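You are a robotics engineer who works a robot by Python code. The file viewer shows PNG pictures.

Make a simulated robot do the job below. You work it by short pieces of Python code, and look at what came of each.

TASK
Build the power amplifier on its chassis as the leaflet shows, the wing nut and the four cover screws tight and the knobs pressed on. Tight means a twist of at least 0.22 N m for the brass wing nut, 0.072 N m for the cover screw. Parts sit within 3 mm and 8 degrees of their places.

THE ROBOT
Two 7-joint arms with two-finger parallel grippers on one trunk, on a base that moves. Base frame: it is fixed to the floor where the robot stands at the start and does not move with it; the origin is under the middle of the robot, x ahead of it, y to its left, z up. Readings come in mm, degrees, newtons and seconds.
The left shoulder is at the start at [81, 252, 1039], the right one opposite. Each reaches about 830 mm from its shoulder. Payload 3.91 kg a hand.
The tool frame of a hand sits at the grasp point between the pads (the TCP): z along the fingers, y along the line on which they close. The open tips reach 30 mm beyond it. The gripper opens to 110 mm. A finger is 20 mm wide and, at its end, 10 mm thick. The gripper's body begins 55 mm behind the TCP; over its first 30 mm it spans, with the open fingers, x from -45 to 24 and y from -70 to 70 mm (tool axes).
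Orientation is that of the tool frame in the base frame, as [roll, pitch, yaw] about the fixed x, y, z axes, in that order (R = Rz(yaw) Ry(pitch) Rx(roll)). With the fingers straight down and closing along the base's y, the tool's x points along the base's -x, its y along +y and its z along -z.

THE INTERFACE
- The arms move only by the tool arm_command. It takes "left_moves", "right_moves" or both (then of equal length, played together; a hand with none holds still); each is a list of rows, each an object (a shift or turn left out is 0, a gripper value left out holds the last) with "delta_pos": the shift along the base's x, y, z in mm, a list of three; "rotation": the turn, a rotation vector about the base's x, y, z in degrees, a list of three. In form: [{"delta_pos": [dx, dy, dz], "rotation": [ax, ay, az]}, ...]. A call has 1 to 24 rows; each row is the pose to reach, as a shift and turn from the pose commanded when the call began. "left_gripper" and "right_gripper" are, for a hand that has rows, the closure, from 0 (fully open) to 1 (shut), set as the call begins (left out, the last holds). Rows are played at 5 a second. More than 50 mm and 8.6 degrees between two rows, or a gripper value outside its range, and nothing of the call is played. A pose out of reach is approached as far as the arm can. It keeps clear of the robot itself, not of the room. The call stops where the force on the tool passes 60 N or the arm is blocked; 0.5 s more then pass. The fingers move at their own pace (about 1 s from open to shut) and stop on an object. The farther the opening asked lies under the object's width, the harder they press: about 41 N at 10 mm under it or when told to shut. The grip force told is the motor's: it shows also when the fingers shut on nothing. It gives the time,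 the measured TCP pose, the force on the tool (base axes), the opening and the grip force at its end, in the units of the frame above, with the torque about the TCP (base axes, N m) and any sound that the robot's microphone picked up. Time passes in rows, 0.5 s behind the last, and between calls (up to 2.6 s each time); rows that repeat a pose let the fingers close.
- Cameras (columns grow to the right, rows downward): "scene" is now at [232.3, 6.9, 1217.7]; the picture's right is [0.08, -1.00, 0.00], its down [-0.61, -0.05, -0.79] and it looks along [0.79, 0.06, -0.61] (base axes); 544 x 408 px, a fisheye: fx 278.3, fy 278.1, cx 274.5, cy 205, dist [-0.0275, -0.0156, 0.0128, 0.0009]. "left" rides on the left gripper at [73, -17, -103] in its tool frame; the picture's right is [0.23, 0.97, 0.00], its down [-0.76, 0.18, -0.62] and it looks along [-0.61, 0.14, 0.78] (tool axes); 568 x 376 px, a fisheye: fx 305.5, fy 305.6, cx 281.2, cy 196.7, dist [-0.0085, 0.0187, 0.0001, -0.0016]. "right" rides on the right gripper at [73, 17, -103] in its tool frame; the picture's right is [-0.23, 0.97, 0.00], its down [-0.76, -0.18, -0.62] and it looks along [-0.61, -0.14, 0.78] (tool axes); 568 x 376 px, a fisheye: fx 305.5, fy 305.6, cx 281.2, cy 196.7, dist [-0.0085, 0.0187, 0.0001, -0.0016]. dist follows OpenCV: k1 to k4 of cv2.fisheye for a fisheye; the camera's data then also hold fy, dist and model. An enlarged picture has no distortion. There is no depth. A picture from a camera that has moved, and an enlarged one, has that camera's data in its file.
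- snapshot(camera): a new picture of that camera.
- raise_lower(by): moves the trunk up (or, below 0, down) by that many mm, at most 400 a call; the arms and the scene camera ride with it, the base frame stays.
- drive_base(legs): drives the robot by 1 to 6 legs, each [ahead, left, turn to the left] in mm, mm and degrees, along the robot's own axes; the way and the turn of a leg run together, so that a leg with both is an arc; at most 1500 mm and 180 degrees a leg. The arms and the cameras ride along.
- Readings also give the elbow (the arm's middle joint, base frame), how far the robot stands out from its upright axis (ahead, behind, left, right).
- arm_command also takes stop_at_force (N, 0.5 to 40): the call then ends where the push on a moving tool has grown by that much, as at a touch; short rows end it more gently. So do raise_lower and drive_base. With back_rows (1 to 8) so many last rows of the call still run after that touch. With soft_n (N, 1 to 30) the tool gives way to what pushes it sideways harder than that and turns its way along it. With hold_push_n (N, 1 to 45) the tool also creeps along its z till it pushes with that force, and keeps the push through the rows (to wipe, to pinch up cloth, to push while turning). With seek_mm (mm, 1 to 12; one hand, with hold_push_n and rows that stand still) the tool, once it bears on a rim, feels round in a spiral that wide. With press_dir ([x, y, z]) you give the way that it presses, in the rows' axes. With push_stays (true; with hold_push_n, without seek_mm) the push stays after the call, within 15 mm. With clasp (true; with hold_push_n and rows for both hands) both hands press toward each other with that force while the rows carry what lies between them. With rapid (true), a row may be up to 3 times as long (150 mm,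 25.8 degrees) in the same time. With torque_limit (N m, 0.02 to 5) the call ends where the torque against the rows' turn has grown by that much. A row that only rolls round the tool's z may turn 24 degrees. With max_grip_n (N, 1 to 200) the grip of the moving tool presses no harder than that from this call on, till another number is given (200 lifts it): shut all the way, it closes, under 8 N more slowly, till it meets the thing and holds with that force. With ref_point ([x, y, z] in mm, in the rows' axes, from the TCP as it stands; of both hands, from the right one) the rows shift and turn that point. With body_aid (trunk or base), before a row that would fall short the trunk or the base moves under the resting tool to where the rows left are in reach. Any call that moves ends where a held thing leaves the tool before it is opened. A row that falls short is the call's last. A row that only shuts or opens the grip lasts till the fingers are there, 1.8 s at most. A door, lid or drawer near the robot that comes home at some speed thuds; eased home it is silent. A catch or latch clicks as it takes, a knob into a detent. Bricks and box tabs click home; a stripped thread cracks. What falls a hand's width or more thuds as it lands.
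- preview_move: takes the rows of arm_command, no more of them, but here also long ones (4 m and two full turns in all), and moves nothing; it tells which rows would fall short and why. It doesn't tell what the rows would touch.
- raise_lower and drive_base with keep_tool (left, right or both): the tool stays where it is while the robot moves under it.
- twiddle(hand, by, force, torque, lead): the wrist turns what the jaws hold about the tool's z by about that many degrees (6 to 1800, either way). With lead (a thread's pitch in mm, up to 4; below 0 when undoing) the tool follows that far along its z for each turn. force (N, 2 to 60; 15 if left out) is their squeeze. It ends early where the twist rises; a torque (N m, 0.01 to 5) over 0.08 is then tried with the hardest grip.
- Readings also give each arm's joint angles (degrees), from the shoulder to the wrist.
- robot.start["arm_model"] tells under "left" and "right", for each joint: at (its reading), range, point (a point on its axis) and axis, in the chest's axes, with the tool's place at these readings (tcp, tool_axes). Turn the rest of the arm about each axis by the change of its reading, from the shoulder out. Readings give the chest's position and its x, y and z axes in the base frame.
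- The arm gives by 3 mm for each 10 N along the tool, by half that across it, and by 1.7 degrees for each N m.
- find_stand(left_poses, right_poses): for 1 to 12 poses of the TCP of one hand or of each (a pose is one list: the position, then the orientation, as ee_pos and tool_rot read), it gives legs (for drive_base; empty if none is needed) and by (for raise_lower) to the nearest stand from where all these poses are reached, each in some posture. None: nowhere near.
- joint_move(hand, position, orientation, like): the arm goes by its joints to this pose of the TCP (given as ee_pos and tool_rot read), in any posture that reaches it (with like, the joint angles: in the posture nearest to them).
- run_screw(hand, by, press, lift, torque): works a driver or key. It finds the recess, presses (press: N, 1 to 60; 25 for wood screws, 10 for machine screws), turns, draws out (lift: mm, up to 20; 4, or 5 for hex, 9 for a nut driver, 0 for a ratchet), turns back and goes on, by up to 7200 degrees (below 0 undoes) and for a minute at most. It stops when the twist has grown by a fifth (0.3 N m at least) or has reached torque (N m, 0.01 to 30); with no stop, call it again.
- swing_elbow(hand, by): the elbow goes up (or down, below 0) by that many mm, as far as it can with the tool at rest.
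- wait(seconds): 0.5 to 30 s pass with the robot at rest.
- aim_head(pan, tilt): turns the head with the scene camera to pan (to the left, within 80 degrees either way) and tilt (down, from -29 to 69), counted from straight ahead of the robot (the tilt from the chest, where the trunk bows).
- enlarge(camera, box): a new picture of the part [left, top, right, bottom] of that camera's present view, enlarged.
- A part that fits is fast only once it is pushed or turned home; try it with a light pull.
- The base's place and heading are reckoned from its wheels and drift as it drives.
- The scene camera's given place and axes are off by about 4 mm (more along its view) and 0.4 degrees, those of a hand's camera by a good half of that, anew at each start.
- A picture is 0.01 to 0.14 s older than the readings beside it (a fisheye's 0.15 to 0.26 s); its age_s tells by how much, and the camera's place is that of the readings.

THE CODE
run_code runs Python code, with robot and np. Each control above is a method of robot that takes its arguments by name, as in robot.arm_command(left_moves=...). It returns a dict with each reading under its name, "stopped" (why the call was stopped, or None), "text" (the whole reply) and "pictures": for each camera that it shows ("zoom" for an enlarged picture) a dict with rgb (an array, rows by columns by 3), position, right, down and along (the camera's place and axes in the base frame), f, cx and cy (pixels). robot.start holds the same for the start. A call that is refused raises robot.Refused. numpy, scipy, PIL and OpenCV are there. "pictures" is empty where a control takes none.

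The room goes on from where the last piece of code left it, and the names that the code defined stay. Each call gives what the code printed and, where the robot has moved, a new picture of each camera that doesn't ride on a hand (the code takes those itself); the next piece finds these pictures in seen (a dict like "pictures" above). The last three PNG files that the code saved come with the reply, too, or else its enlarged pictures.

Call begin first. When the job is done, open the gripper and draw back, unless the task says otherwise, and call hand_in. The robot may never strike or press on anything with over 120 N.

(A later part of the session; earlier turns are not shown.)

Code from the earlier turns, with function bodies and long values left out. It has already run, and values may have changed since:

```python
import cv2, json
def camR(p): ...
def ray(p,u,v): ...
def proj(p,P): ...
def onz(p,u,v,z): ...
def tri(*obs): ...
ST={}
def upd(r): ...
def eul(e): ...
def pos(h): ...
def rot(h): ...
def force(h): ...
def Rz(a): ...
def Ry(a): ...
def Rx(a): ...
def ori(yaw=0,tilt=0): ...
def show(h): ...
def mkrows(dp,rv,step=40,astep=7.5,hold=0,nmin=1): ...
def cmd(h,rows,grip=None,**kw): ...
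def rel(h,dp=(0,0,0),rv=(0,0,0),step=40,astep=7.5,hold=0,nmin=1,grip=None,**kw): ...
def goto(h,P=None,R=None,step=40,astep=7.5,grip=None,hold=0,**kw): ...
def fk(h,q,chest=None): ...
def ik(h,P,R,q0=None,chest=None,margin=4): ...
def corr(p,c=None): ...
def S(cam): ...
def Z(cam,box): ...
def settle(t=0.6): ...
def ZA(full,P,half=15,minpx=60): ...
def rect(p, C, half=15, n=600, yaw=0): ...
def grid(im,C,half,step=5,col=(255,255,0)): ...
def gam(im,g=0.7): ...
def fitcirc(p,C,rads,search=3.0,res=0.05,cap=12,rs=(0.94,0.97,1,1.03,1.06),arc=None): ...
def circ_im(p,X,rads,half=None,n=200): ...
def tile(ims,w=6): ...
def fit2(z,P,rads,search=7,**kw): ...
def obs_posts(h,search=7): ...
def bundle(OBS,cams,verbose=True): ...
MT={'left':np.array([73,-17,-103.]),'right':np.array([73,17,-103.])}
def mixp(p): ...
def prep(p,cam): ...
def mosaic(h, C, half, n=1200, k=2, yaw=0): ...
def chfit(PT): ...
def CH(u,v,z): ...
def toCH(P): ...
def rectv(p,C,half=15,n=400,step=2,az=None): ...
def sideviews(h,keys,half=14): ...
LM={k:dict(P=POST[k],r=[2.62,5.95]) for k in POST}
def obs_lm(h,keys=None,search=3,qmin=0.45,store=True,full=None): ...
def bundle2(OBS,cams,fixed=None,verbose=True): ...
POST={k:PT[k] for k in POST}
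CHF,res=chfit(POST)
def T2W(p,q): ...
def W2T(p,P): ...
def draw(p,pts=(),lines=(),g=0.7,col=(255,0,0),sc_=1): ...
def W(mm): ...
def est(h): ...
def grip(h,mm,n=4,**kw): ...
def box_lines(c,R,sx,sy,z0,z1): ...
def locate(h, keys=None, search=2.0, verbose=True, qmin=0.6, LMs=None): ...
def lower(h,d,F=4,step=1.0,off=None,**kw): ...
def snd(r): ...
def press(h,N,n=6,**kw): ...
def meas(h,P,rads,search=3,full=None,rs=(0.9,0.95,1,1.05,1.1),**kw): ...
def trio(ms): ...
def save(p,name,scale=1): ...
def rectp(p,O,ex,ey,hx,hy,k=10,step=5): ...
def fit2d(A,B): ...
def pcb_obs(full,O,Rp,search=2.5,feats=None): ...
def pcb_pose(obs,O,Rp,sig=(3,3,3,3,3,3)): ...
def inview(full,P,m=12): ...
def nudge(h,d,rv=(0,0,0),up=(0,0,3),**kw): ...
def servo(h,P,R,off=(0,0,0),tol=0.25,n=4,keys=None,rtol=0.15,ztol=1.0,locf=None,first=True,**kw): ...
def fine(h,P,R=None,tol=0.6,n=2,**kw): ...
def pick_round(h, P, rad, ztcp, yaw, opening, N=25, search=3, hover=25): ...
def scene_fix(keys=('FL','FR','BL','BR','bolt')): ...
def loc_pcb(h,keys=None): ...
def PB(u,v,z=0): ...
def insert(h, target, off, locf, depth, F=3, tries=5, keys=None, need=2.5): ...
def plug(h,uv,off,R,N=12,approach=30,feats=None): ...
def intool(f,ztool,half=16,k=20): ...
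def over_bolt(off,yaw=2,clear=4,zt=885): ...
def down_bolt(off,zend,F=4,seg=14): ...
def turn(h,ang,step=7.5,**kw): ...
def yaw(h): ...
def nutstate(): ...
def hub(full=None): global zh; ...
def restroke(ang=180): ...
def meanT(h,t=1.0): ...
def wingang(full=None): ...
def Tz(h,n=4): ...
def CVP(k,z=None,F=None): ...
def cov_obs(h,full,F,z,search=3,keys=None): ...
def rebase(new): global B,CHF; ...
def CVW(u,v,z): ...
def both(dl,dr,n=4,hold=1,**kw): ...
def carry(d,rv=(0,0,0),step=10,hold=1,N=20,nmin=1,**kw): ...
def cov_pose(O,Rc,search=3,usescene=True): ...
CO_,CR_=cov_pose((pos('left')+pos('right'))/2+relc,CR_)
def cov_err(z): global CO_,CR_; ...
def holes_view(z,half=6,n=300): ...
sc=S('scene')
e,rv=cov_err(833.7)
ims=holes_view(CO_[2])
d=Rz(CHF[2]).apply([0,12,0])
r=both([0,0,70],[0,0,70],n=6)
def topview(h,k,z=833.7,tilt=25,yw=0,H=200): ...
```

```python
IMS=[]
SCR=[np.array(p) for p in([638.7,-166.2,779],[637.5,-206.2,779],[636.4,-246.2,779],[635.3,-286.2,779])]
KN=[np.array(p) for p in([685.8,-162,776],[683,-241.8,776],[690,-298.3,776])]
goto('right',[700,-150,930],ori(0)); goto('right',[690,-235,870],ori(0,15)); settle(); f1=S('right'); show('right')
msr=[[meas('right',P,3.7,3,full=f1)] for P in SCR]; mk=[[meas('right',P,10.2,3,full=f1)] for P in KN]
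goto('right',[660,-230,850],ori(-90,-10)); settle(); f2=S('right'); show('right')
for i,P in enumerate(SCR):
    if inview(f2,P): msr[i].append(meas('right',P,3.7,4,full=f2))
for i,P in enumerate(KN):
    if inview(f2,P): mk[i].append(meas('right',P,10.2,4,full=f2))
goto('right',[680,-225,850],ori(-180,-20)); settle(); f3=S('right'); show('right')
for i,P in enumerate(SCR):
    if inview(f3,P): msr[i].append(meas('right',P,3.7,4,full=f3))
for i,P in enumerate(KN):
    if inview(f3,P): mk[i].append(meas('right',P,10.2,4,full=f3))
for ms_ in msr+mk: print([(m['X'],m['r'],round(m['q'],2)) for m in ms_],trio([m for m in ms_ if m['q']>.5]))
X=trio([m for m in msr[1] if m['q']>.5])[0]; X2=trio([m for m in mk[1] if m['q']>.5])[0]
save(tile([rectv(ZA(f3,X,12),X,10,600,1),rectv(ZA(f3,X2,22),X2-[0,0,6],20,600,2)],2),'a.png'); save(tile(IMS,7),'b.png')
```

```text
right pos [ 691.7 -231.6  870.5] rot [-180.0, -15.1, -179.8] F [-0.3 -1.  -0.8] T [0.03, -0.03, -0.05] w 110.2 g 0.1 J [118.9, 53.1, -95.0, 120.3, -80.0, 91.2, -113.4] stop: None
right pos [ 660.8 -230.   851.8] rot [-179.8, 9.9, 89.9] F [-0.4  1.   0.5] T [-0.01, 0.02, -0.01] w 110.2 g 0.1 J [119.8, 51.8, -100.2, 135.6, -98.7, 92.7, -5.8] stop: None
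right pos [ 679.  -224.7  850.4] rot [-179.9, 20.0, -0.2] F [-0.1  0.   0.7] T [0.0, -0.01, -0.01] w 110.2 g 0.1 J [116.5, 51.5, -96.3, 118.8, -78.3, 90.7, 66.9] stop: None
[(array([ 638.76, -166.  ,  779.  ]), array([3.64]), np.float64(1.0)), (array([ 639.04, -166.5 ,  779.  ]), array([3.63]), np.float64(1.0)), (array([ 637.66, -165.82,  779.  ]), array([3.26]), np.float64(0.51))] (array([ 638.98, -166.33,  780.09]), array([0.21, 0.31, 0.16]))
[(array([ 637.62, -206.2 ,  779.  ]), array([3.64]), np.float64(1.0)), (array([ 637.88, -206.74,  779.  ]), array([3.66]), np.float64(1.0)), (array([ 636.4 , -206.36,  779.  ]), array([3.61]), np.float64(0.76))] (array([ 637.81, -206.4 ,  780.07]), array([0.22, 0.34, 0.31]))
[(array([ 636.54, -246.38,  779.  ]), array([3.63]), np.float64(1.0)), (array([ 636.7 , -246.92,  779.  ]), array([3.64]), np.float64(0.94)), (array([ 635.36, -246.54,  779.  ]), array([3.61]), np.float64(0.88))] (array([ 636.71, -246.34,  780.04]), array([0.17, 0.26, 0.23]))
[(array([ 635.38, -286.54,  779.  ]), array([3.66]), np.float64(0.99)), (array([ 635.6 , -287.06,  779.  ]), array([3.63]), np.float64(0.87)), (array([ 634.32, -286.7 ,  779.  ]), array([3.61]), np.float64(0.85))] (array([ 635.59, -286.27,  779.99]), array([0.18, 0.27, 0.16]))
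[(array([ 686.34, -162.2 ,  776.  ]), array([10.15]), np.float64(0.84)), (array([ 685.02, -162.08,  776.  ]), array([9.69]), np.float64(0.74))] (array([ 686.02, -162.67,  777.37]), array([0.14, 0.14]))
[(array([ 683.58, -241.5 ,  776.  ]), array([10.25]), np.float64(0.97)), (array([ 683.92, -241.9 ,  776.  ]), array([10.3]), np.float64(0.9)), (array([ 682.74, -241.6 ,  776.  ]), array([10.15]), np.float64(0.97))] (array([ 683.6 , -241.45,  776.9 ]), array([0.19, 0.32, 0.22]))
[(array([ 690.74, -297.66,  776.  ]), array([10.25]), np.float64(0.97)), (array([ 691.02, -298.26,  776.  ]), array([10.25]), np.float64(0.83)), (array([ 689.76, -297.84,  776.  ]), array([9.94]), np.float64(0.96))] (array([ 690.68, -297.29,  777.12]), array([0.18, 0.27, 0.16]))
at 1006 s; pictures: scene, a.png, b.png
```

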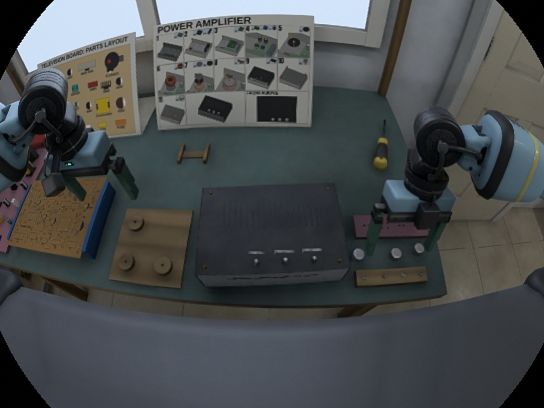

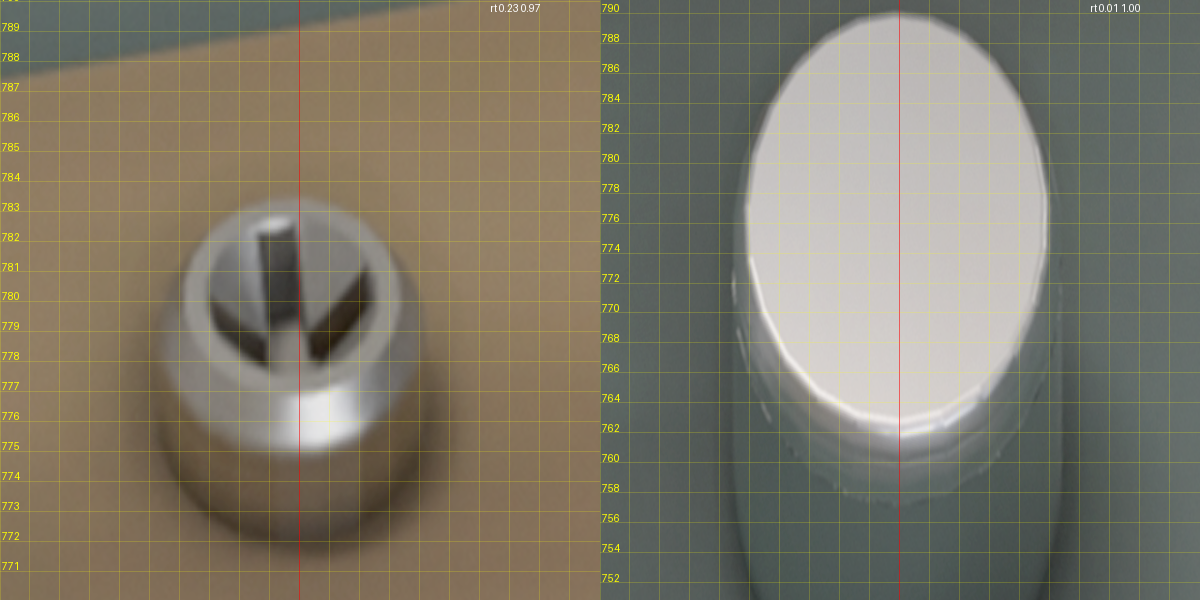

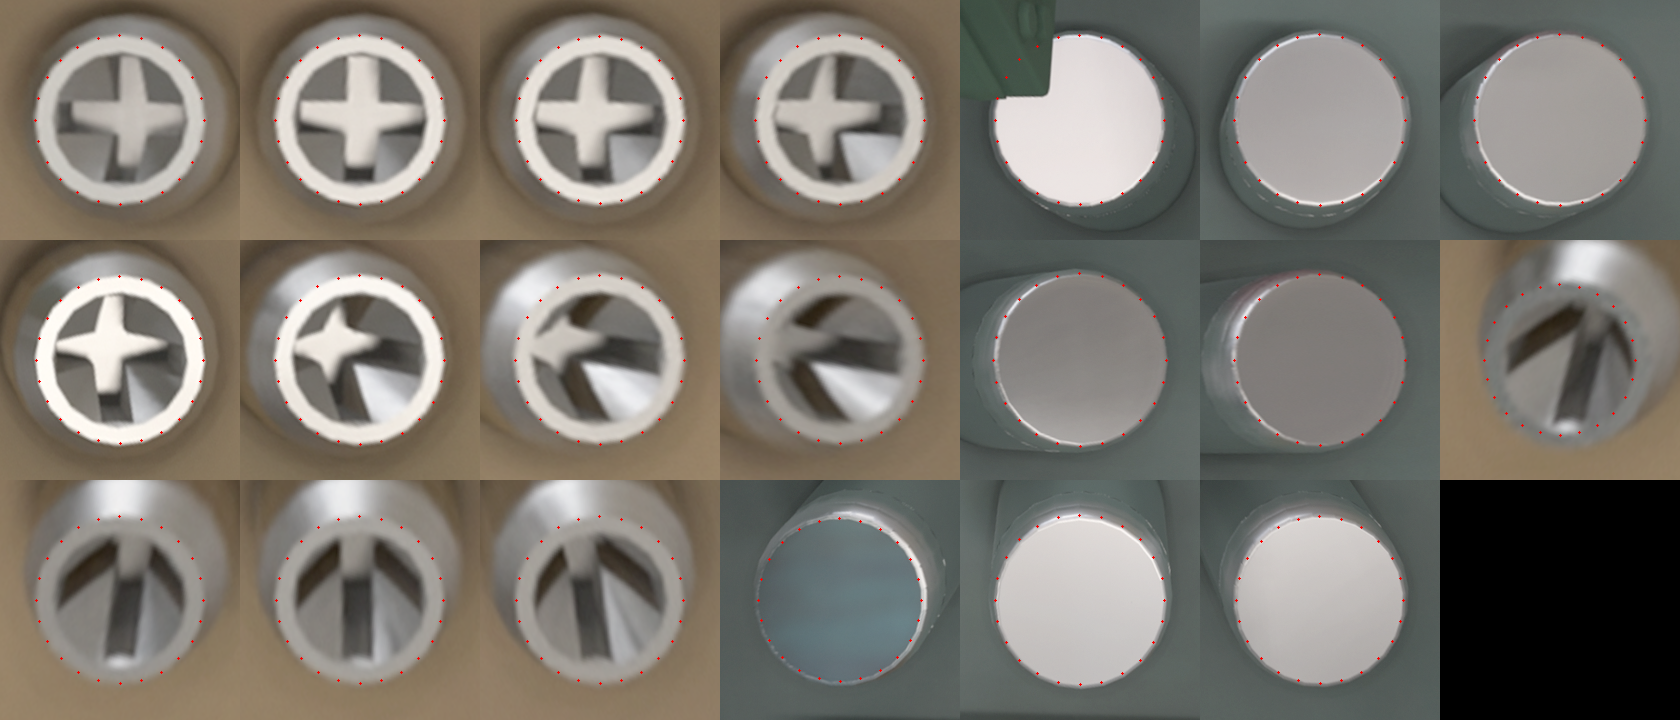

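```python
SCR=[np.array(p) for p in([639.0,-166.3,780],[637.8,-206.4,780],[636.7,-246.4,780],[635.6,-286.4,780])]
KN=[np.array(p) for p in([686.2,-162.5,777],[683.6,-241.5,777],[690.7,-297.4,777])]
print([ik('right',P+[0,0,25],ori(-1.6),q0=[118,50,-98,135,-100,85,-100]) for P in SCR])
def pick_screw(P,h='right',yw=-1.6):
    IMS.clear(); R=ori(yw)
    goto(h,P+[0,0,45],R,step=20,grip=W(19)); goto(h,P+[0,0,35],R); nudge(h,[0,0,0])
    for i in range(3):
        m=meas(h,P,3.63,3,rs=(.97,1,1.03)); e=m['X']-m['p']['tcp']; print('  top',m['X'],m['r'],round(m['q'],2),'e',e[:2])
        if m['q']<0.6: raise RuntimeError('not found')
        if np.linalg.norm(e[:2])<0.8: break
        nudge(h,[e[0],e[1],0])
    r=rel(h,[e[0]*.5,e[1]*.5,-13],step=1,hold=1,stop_at_force=3); print('  touch',r['stopped'] is not None,pos(h))
    r=cmd(h,[{'delta_pos':[0,0,0]}]*5,hold_push_n=2); print('  ',pos(h),force(h))
    m=meas(h,P,3.63,3,rs=(.97,1,1.03)); print('  before grip',W2T(m['p'],m['X']),m['p']['tcp'])
    grip(h,0,n=7,max_grip_n=20); show(h)
    m=meas(h,P,3.63,2,rs=(.97,1,1.03)); a=W2T(m['p'],m['X']); print('  in hand',a,m['r'],m['q'],m['p']['tcp'])
    r=rel(h,[0,0,16],step=1.5,hold=1,stop_at_force=8); print('  lift',snd(r),force(h))
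    rel(h,[0,0,30],step=15); settle(); f=S(h); m=meas(h,T2W(f,a),3.63,2,full=f,rs=(.97,1,1.03)); a1=W2T(f,m['X']); print('  after',a1,m['r'],m['q'],'w',ST[h+'_width'])
    return a1,f
goto('right',[690,-200,880],ori(-90)); goto('right',[660,-170,870],ori(-1.6))
a1,f=pick_screw(SCR[0])
save(draw(ZA(f,T2W(f,a1),14),g=.55,sc_=1.4),'a.png')
```

```text
[(array([ 111.22,   45.49, -100.79,  135.99, -107.17,   82.78,  -86.42]), np.float64(0.00023596446902372306)), (array([ 111.85,   53.97, -101.83,  138.05, -107.58,   81.41,  -92.68]), np.float64(0.0001845300514779535)), (array([ 112.5 ,   62.44, -102.75,  139.01, -107.64,   79.99, -100.08]), np.float64(0.00020465345137743145)), (array([ 113.03,   70.65, -103.34,  138.84, -107.25,   78.65, -108.41]), np.float64(0.00030109449127650365))]
STOPPED stopped in row 3 (right hand): the force on the tool passed its limit at 72 N (the readings are from after the stop); the commanded pose is now the measured one
STOPPED stopped in row 2 (right hand): the force on the tool passed its limit at 70 N (the readings are from after the stop); the commanded pose is now the measured one
  top [ 639.56 -166.02  780.  ] [3.63] 1.0 e [-17.23  -3.59]
  top [ 638.04 -165.6   780.  ] [3.61] 1.0 e [-0.68  0.2 ]
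  touch True [ 637.6 -165.   859.4]
   [ 639.3 -167.   859.9] [ 1.6 -1.4  2.8]
  before grip [ 5.12 -6.66 79.33] [ 640.08 -166.82  859.76]
right pos [ 640.  -165.8  858.6] rot [175.5, 2.7, 177.3] F [-0.2  0.1  0.3] T [-0.02, 0.0, 0.01] w 0.0 g 4.0 J [116.2, 49.7, -95.0, 141.3, -101.3, 82.7, -85.5] stop: None
  in hand [ 4.8  -6.07 78.61] [3.61] 0.9995796203577293 [ 640.33 -166.47  858.98]
  lift ['stops so far: 2, the hardest at 72 N'] [ 0.  -0.9 -0.6]
  after [ 2.57 -4.16 78.86] [3.68] 0.04155628839811206 w 0.0
at 1030 s; hardest force stop 72 N; pictures: scene, a.png
```

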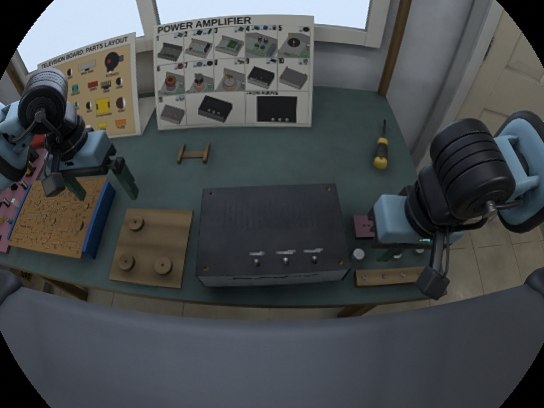

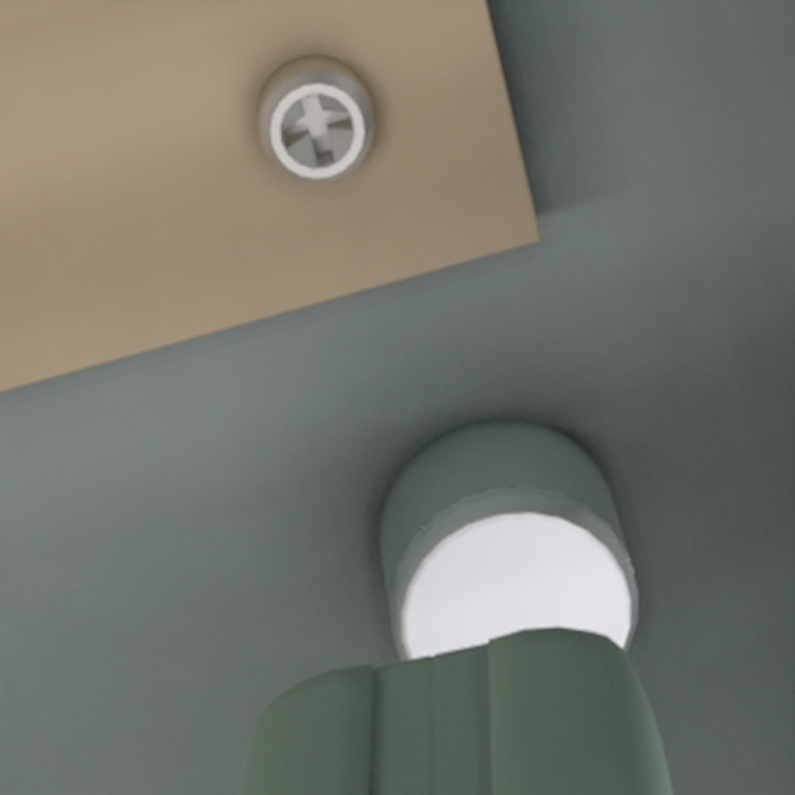

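```python
def goto(h,P=None,R=None,step=40,astep=7.5,grip=None,hold=0,**kw):
    P=pos(h) if P is None else np.asarray(P,float); R=rot(h) if R is None else R
    if grip is not None and abs((1-grip)*110-ST[h+'_width'])>2: cmd(h,[{'delta_pos':[0,0,0]}]*5,grip)
    for it in range(8):
        dp=P-pos(h); rv=(R*rot(h).inv()).as_rotvec(degrees=True)
        n=max(np.linalg.norm(dp)/step,np.linalg.norm(rv)/astep)
        f=1 if n<=24-hold else (23.5-hold)/n
        r=rel(h,dp*f,rv*f,step,astep,hold,**kw)
        if r['stopped']: raise RuntimeError('STOPPED '+r['stopped'])
        if f==1: return r
goto('right',[680,-170,930],ori(0)); grip('right',110,n=5); IMS=[]
ims=[]
for k in('FR','BR','BL','FL'): ims.append(topview('right',k))
goto('right',[720,-260,930],ori(0))
sc=S('scene'); save(gam(ZA(sc,[690,-100,800],190)['rgb']),'b.png',2)
save(tile(ims,4),'a.png'); print(POST)
```

```text
FR hole [ 651.14 -110.28  833.7 ] 0.89 post [ 651.68 -109.62  831.2 ] 0.72 diff [0.54 0.66]
BR hole [ 794.35 -103.75  833.7 ] 0.9 post [ 795.15 -102.89  831.2 ] 0.67 diff [0.8  0.86]
BL hole [785.4  112.05 833.7 ] 0.91 post [786.26 112.85 831.2 ] 0.71 diff [0.86 0.8 ]
FL hole [642.32 105.69 833.7 ] 0.79 post [643.12 106.55 831.2 ] 0.69 diff [0.8  0.86]
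{'FL': array([643.14, 107.27, 831.73]), 'FR': array([ 652.12, -108.66,  831.67]), 'BL': array([787.16, 113.27, 831.61]), 'BR': array([ 795.93, -102.59,  832.03])}
at 1043 s; pictures: scene, b.png, a.png
```

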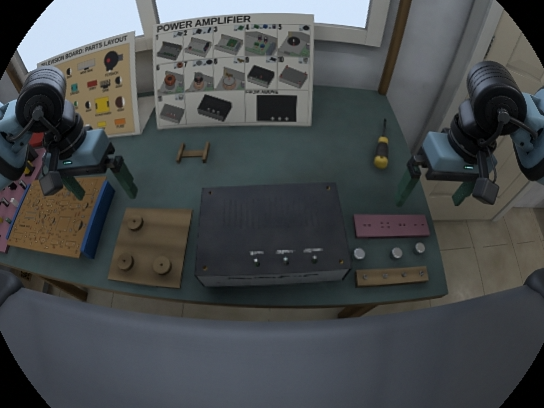

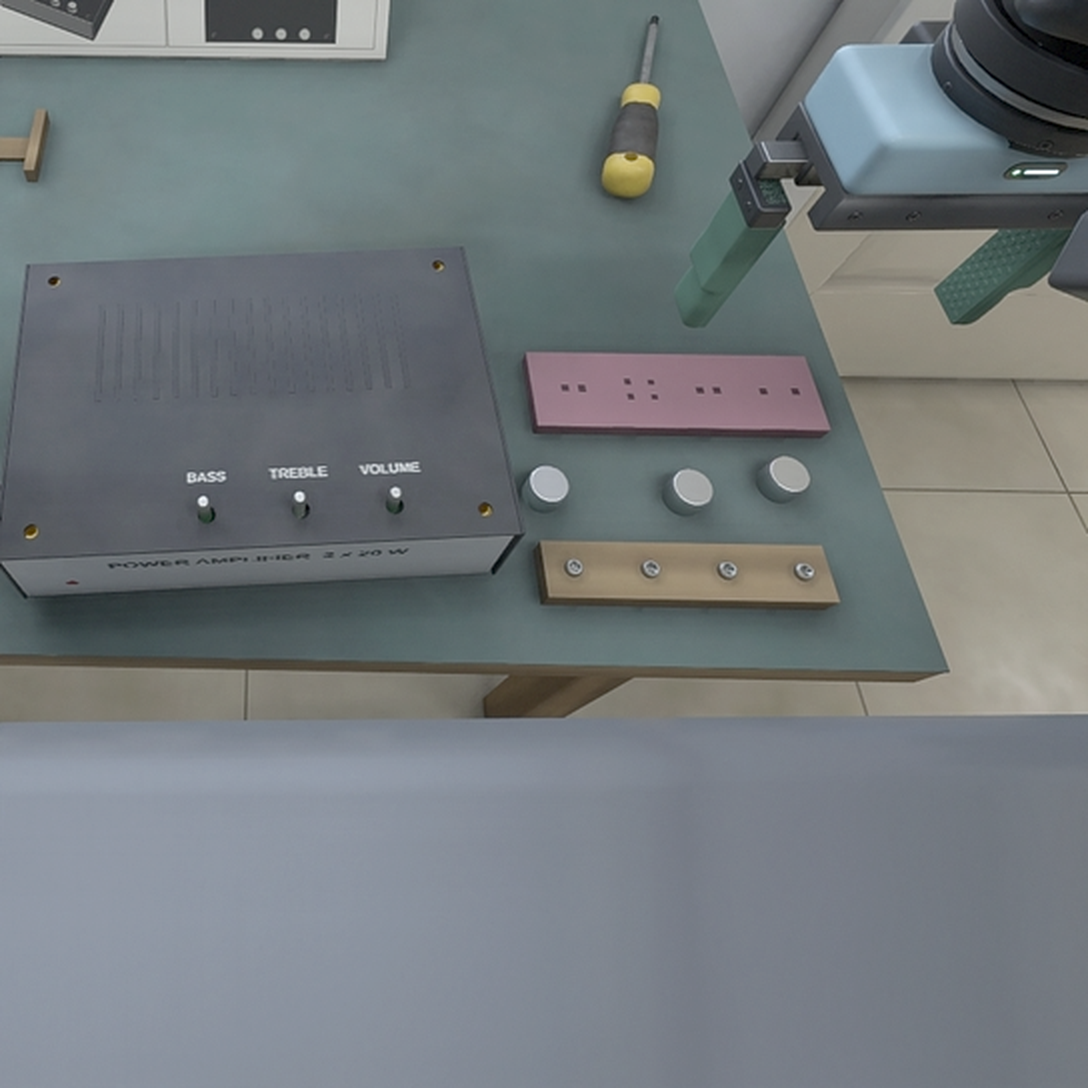

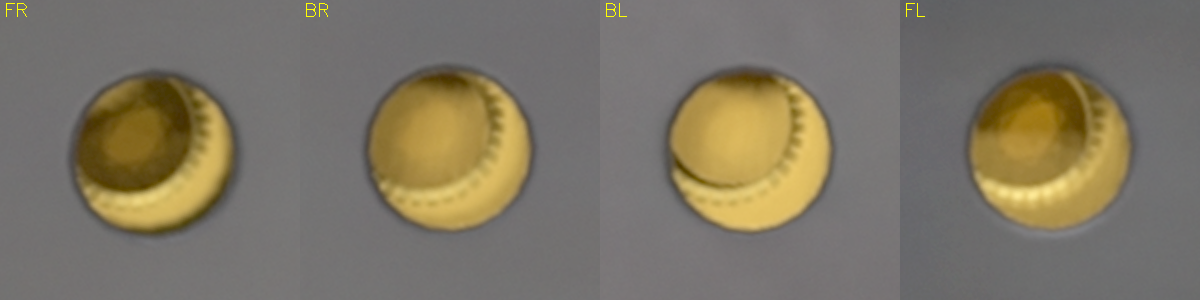

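```python
def cov_scene():
    IMS.clear(); settle(0.5); f=S('scene')
    ref=np.array([meas('scene',P,3.63,2,full=f,rs=(.98,1,1.02))['X']-P for P in SCR[:2]]).mean(0)
    H={k:meas('scene',np.r_[POST[k][:2],833.7],3.28,2.5,full=f,rs=(.98,1,1.02)) for k in POST}
    ks=[meas('scene',LM[k]['P'],2.0,2,full=f,rs=(.95,1,1.05))['X']-LM[k]['P'] for k in('k1','k2','k3')]
    c,_=chfit({k:H[k]['X'] for k in H}); print('  cover',c-CHF,'q',[round(H[k]['q'],2) for k in H],'screws',ref[:2],'shafts',np.mean(ks,0)[:2]); return c-CHF-np.r_[np.mean(ks,0)[:2],0]
c0=cov_scene(); want=c0+[0.85,0.85,0]
RL=ori(90+CHF[2]); RR=ori(-90+CHF[2])
goto('left',CH(-1,146,900),RL,step=25,grip=0); goto('right',CH(-1,-148,900),RR,step=25,grip=0)
for h,s,R in(('left',1,RL),('right',-1,RR)):
    p,_=fine(h,CH(-1,s*143-1,880),R); r=rel(h,CH(-1,s*142-1,838.5)-p,step=4,stop_at_force=4); print(r['stopped']); settle()
pl,_=est('left'); pr,_=est('right')
r=both(CH(-1,135.7-.9,838.5)-pl,CH(-1,-135.7-.9,838.5)-pr,stop_at_force=4); print(snd(r),force('left'),force('right'))
r=carry([0,0,0],nmin=10,N=15)
c=cov_scene(); print('need',want-c)
save(tile(holes_view(833.7),4),'a.png')
```

```text
cover [-1.7  -1.01 -0.03] q [np.float64(0.78), np.float64(0.73), np.float64(0.77), np.float64(0.72)] screws [-0.45  0.13] shafts [-0.26  0.13]
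None
None
['stops so far: 2, the hardest at 72 N'] [0.7 0.5 0.1] [-1.1  0.1 -0.1]
carry [712.9 137.  837.7] [ 722.5 -131.5  838.8] FL [-0.8 17.2  1.2] FR [  1.9 -13.6   1.1] ['stops so far: 2, the hardest at 72 N']
  cover [-1.62 -1.11 -0.13] q [np.float64(0.6), np.float64(0.67), np.float64(0.81), np.float64(0.72)] screws [-0.45  0.03] shafts [-0.35 -0.09]
need [0.67 0.73 0.1 ]
at 1067 s; pictures: scene, a.png
```

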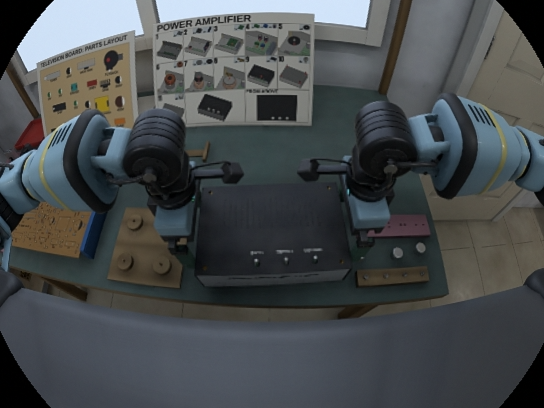

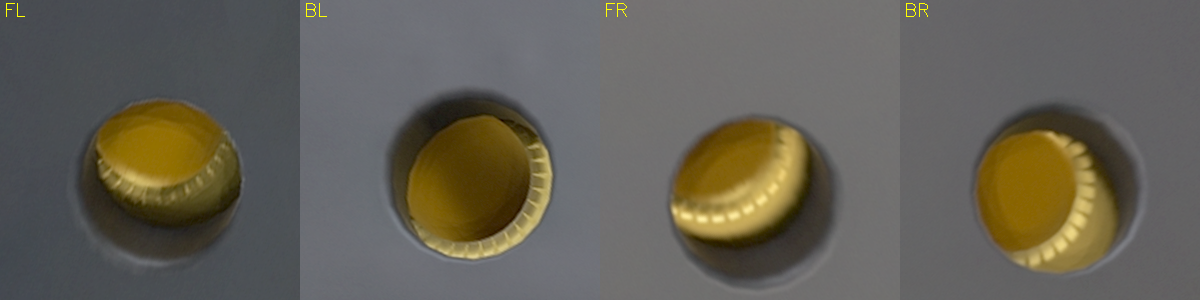

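```python
want=c0+[1.05,1.0,0]
for i in range(5):
    nd=want-c; print('need',nd)
    if np.linalg.norm(nd[:2])<0.3 and abs(nd[2])<0.12: break
    rv=[0,0,nd[2] if abs(nd[2])>0.12 else 0]
    rows=[{'delta_pos':[0,0,1.5]},{'delta_pos':[nd[0],nd[1],3],'rotation':rv},{'delta_pos':[nd[0],nd[1],3],'rotation':rv}]+[{'delta_pos':[nd[0],nd[1],z_],'rotation':rv} for z_ in(2,1,0,0,0)]
    r=upd(robot.arm_command(left_moves=rows,right_moves=rows,clasp=True,hold_push_n=15,ref_point=((pos('left')-pos('right'))/2).tolist())); print(force('left'),force('right'),r['stopped'])
    c=cov_scene()
print('need',want-c)
save(tile(holes_view(833.7),4),'a.png')
```

```text
need [0.87 0.88 0.1 ]
[-0.4 16.  -0.4] [  1.5 -15.7   1. ] None
  cover [-0.6  -0.8  -0.19] q [np.float64(0.49), np.float64(0.67), np.float64(0.83), np.float64(0.74)] screws [-0.59 -0.05] shafts [-0.38 -0.08]
need [-0.18  0.58  0.15]
[ 0.3 15.2  0. ] [  0.  -15.    1.9] None
  cover [-1.    0.04 -0.15] q [np.float64(0.58), np.float64(0.65), np.float64(0.84), np.float64(0.69)] screws [-0.58 -0.05] shafts [-0.38 -0.09]
need [ 0.23 -0.26  0.12]
[ 1.  15.5  0.3] [  0.9 -15.    1.4] None
  cover [-0.52 -0.44 -0.13] q [np.float64(0.52), np.float64(0.67), np.float64(0.83), np.float64(0.69)] screws [-0.54 -0.06] shafts [-0.35 -0.1 ]
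need [-0.22  0.2   0.09]
need [-0.22  0.2   0.09]
at 1074 s; pictures: scene, a.png
```

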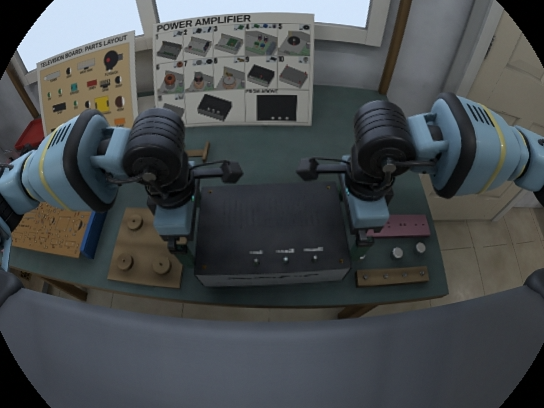

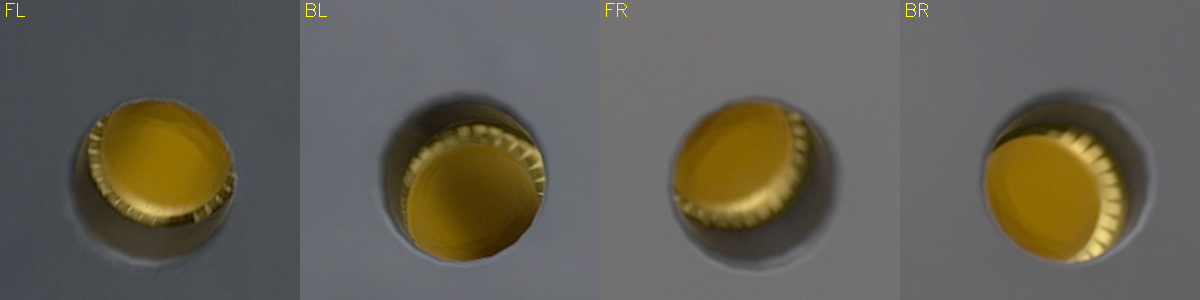

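```python
d=Rz(CHF[2]).apply([0,12,0]); r=both(d,-d,n=8); print(r['stopped'],force('left'),force('right'))
r=both([0,0,70],[0,0,70],n=6)
goto('left',[740,290,930],ori(0)); goto('right',[720,-130,930],ori(0)); ims=[]
for k in('FL','BL','BR','FR'): ims.append(topview('right',k))
save(tile(ims,4),'a.png')
```

```text
None [-0.5 -0.8  0.9] [-0.2 -0.4  0.2]
FL hole [642.52 106.65 833.7 ] 0.82 post [642.34 106.61 831.2 ] 0.83 diff [-0.18 -0.04]
BL hole [786.3  112.61 833.7 ] 0.91 post [785.78 112.77 831.2 ] 0.85 diff [-0.52  0.16]
BR hole [ 795.47 -102.39  833.7 ] 0.89 post [ 795.21 -103.27  831.2 ] 0.67 diff [-0.26 -0.88]
FR hole [ 652.6  -109.04  833.7 ] 0.83 post [ 652.4  -109.12  831.2 ] 0.65 diff [-0.2  -0.08]
at 1091 s; pictures: scene, a.png
```

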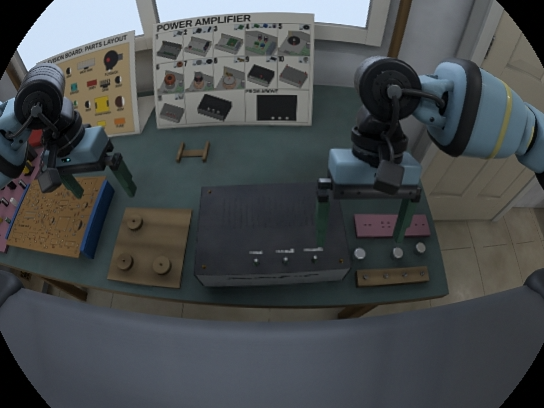

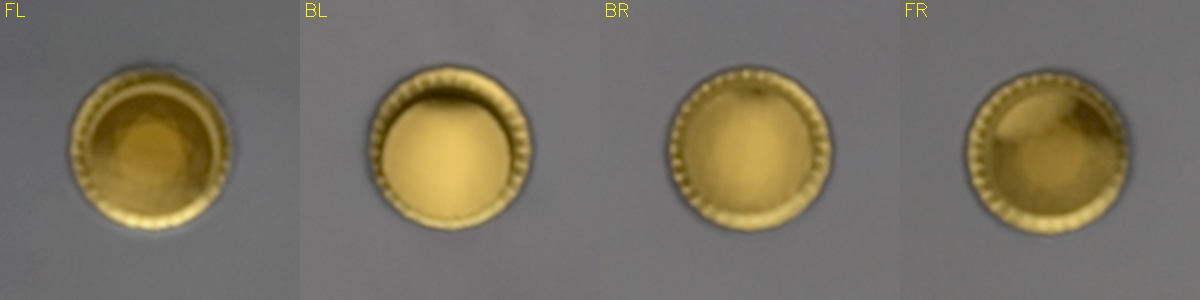

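```python
def pick_screw(P,h='right',yw=-1.6):
    IMS.clear(); R=ori(yw)
    goto(h,[P[0]+8,P[1],895],R,step=25,grip=W(19)); assert ST[h+'_width']<22
    goto(h,P+[0,0,55],R,step=15); goto(h,P+[0,0,35],R,step=5,stop_at_force=6); nudge(h,[0,0,0])
    for i in range(3):
        m=meas(h,P,3.63,4,rs=(.97,1,1.03)); e=m['X']-m['p']['tcp']; print('  top',m['X'],m['r'],round(m['q'],2),'e',e[:2])
        if m['q']<0.6: raise RuntimeError('not found')
        if np.linalg.norm(e[:2])<0.8 or i==2: break
        nudge(h,[e[0],e[1],0])
    r=rel(h,[e[0]*.7,e[1]*.7,-13],step=1,hold=1,stop_at_force=3); print('  touch',r['stopped'] is not None,pos(h))
    r=cmd(h,[{'delta_pos':[0,0,0]}]*5,hold_push_n=2); print('  ',pos(h),force(h))
    if abs(pos(h)[2]-805.5)>2.5: raise RuntimeError('odd height')
    m=meas(h,P,3.63,3,rs=(.97,1,1.03)); print('  before grip',W2T(m['p'],m['X']),m['p']['tcp'])
    grip(h,0,n=7,max_grip_n=20); show(h)
    m=meas(h,P,3.63,2,rs=(.97,1,1.03)); a=W2T(m['p'],m['X']); print('  in hand',a,m['r'],m['q'],m['p']['tcp'])
    r=rel(h,[0,0,16],step=1.5,hold=1,stop_at_force=8); print('  lift',r['stopped'],force(h))
    rel(h,[0,0,30],step=15); settle(); f=S(h); m=meas(h,T2W(f,a),3.63,2,full=f,rs=(.97,1,1.03)); a1=W2T(f,m['X']); print('  after',a1,m['r'],m['q'],'w',ST[h+'_width'])
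    return a1,f
a1,f=pick_screw(SCR[0])
save(draw(ZA(f,T2W(f,a1),14),g=.55,sc_=1.4),'a.png')
```

```text
top [ 637.96 -166.02  780.  ] [3.63] 1.0 e [-0.64 -0.4 ]
  touch True [ 637.8 -167.8  805.8]
   [ 637.8 -167.8  805.8] [-0.8 -0.4  2.5]
  before grip [ 0.38  0.39 25.51] [ 638.24 -167.16  805.51]
right pos [ 637.8 -167.8  806. ] rot [179.9, 0.0, 178.5] F [-1.1 -0.8  2.8] T [-0.04, 0.01, 0.02] w 8.3 g 29.8 J [114.1, 45.5, -102.7, 136.7, -106.1, 81.5, -85.8] stop: None
  in hand [ 0.4  -0.12 25.67] [3.59] 0.8282040147882876 [ 638.22 -167.11  805.67]
  lift None [ 0.3 -0.2  0. ]
  after [ 0.3  -0.09 25.67] [3.65] 0.8264557576254304 w 8.3
at 1113 s; pictures: scene, a.png
```

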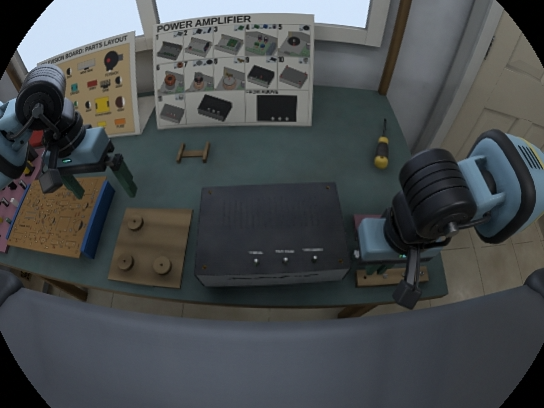

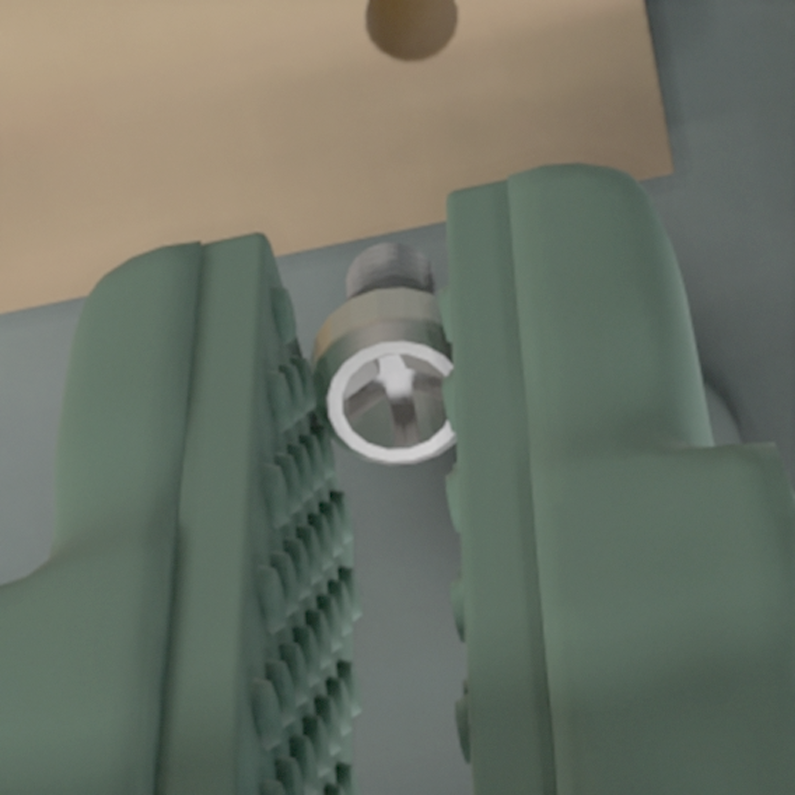

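```python
goto('right',[680,-150,920],ori(0)); goto('right',[680,-60,950],ori(0,50)); settle(); f=S('right'); sc=S('scene')
O=T2W(f,[a1[0],0,33]); z=ZA(sc,O,16)
im1=rectp(z,O,f['trot'].apply([0,-1,0]),f['trot'].apply([0,0,1]),15,15,22,2)
goto('right',[680,-100,920],ori(0,0)); settle(); f=S('right'); z=ZA(f,T2W(f,a1+[0,0,6]),12)
th=np.linspace(0,2*np.pi,40); circ=lambda r,zz:T2W(z,np.stack([a1[0]+r*np.cos(th),a1[1]+r*np.sin(th),0*th+zz],-1))
im2=draw(z,lines=[circ(3.63,a1[2]),circ(4.5,a1[2]+4.4),circ(2.45,a1[2]+4.4+10),circ(2.45,a1[2]+4.4+12)],g=.55,sc_=1.2)
save(tile([im1,im2],2),'a.png')
```

```text
at 1119 s; pictures: scene, a.png
```

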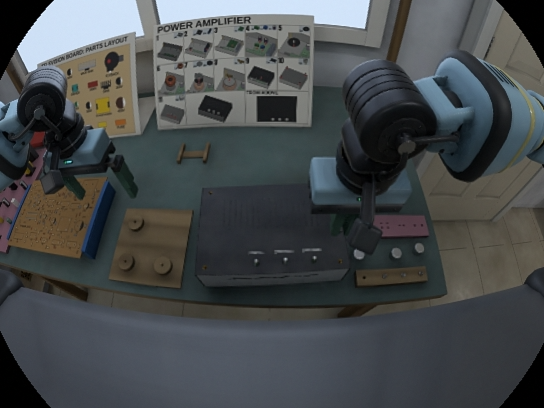

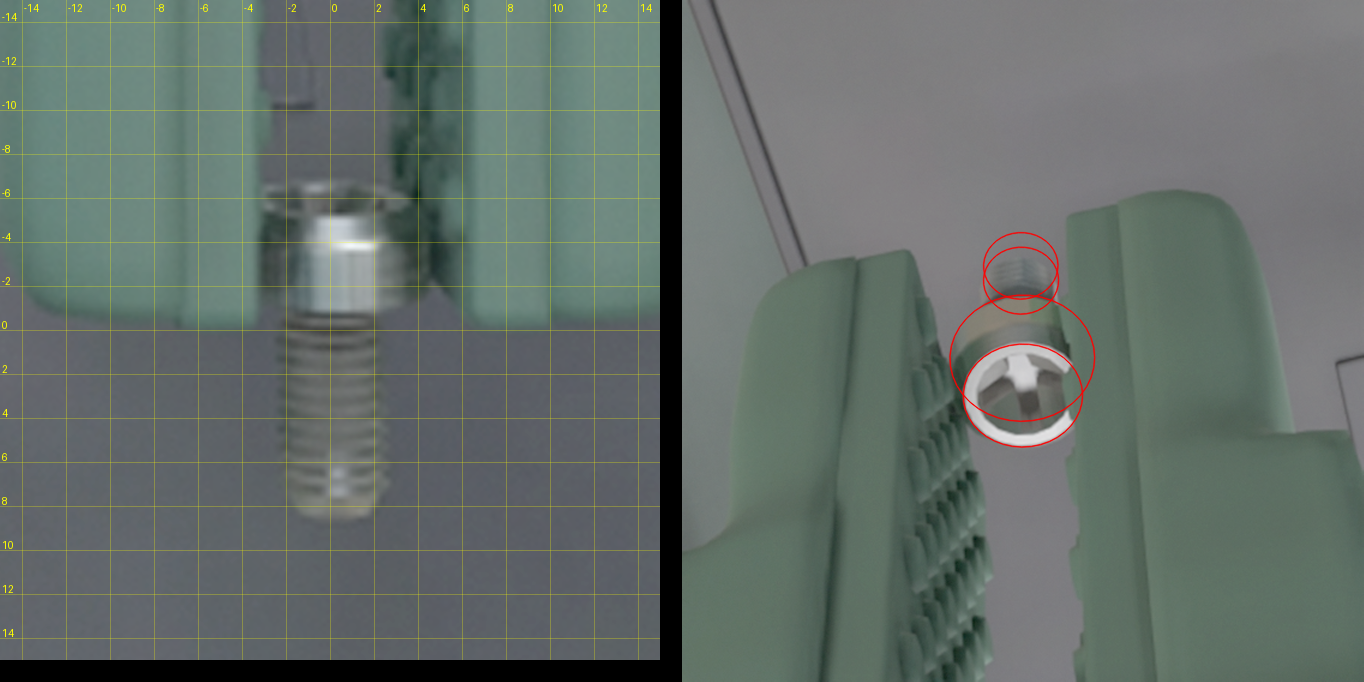

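```python
rebase([719.35,1.95,2.32]); ZC=833.7
HOLE={k:np.r_[POST[k][:2],ZC] for k in POST}
def loc_hole(h,k):
    settle(0.5); full=S(h); m=meas(h,HOLE[k],3.28,2.5,full=full,rs=(.98,1,1.02)); t=HOLE[k]-m['X']
    print('  hole q %.2f'%m['q'],t[:2])
    if m['q']<0.3: t=t*0
    return full['tcp']+t,full['trot'],t,full
def set_screw(k,a1,h='right',yw=0):
    IMS.clear(); R=ori(yw); off=a1+[0,0,14.4]; T=HOLE[k]+[0,0,7]; Tcp=T-R.apply(off)
    goto(h,[pos(h)[0],pos(h)[1],max(pos(h)[2],910)],step=20); goto(h,Tcp+[0,0,28],R,step=25); goto(h,Tcp+[0,0,3],R,step=6,stop_at_force=5)
    e,t,full=servo(h,T,R,off,locf=loc_hole,keys=k,rtol=0.6,tol=0.4,n=4)
    r=rel(h,[e[0],e[1],-18+e[2]],step=1,hold=1,stop_at_force=2.5); settle(); f=S(h)
    m=meas(h,T2W(f,a1),3.63,2,full=f,rs=(.97,1,1.03)); tip=T2W(f,off); print('  stop',r['stopped'] is not None,'tip',tip-HOLE[k],'head in hand',W2T(f,m['X']),force(h))
    return tip[2]-ZC,f
d,f=set_screw('FR',a1)
save(draw(ZA(f,T2W(f,a1),14),g=.55,sc_=1.4),'a.png'); save(tile(IMS,6),'b.png')
```

```text
hole q 0.48 [ 0.54 -0.04]
  err [-0.1   1.39  0.57] [ 0.23 -0.05 -0.05]
  hole q 0.62 [-0.52 -0.96]
  err [ 0.02 -0.16 -0.17] [ 0.25 -0.06 -0.09]
  stop True tip [ 0.16 -0.02 -6.32] head in hand [ 0.56 -0.07 25.67] [-1.3 -0.4  1.4]
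at 1129 s; pictures: scene, a.png, b.png
```

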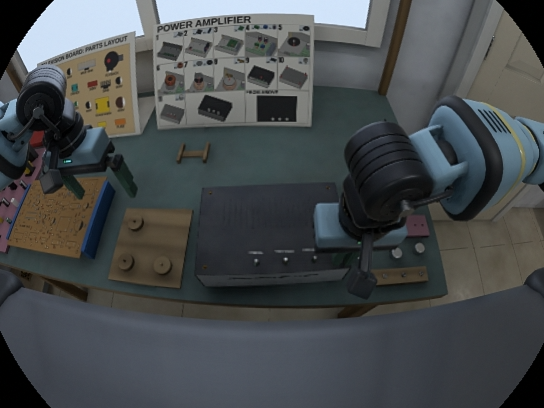

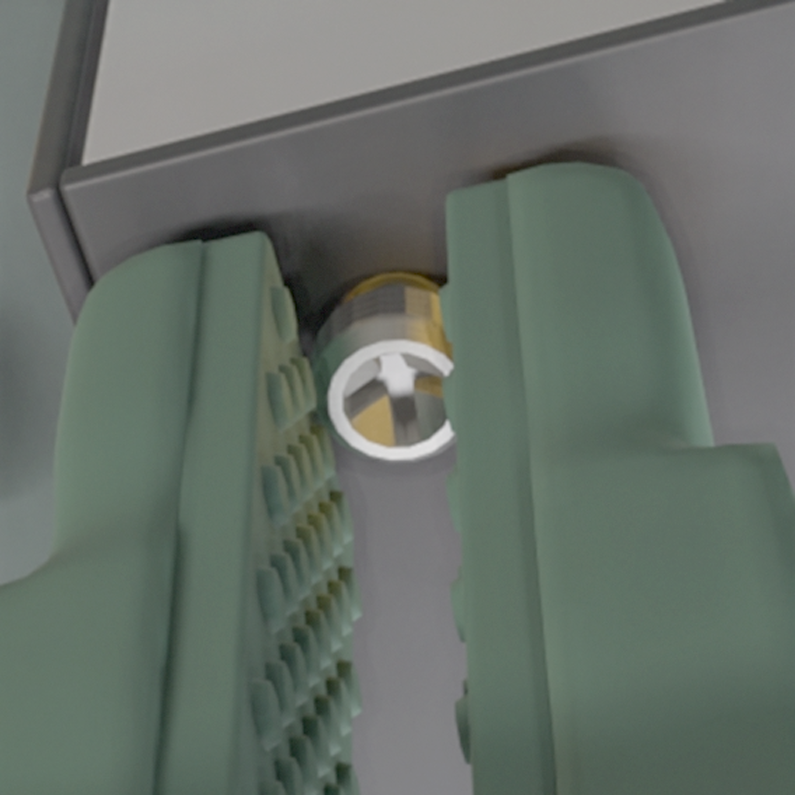

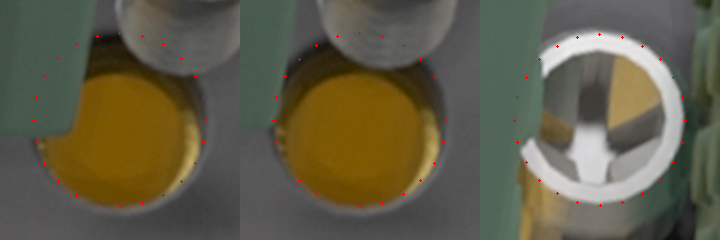

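```python
def head_z(h,k,zguess,full=None):
    if full is None: settle(0.5); full=S(h)
    ref=[]
    m=meas(h,np.r_[HOLE[k][:2],zguess],3.63,2.5,full=full,rs=(.98,1,1.02)); o,d=ray(m['p'],*m['uv']); s=(HOLE[k][:2]-o[:2])@d[:2]/(d[:2]@d[:2])
    return (o+s*d)[2],m['q']
press('right',2,n=3)
z0=pos('right')[2]
r=upd(robot.twiddle(hand='right',by=720,force=12,lead=0.8)); print(snd(r)); show('right')
settle(); f=S('right'); print(z0,head_z('right','FR',840,f))
save(draw(ZA(f,T2W(f,a1),14),g=.55,sc_=1.4),'a.png')
```

```text
press [ 652.4 -109.2  867.6] [-0.1 -0.1  3.3] [-0.03, 0.04, 0.01] ['stops so far: 2, the hardest at 72 N']
['stops so far: 2, the hardest at 72 N', 'fingers rolled: 720.0', 'strokes: 5']
right pos [ 650.3 -109.6  865.7] rot [-179.5, 0.1, -0.3] F [ 0.6 -0.2 -0.3] T [0.0, 0.01, 0.01] w 15.1 g 0.1 J [91.7, 30.9, -67.2, 132.4, -104.3, 110.6, 93.9] stop: None
867.6 (np.float64(840.239421581668), np.float64(0.8046157413476928))
at 1165 s; pictures: scene, a.png
```

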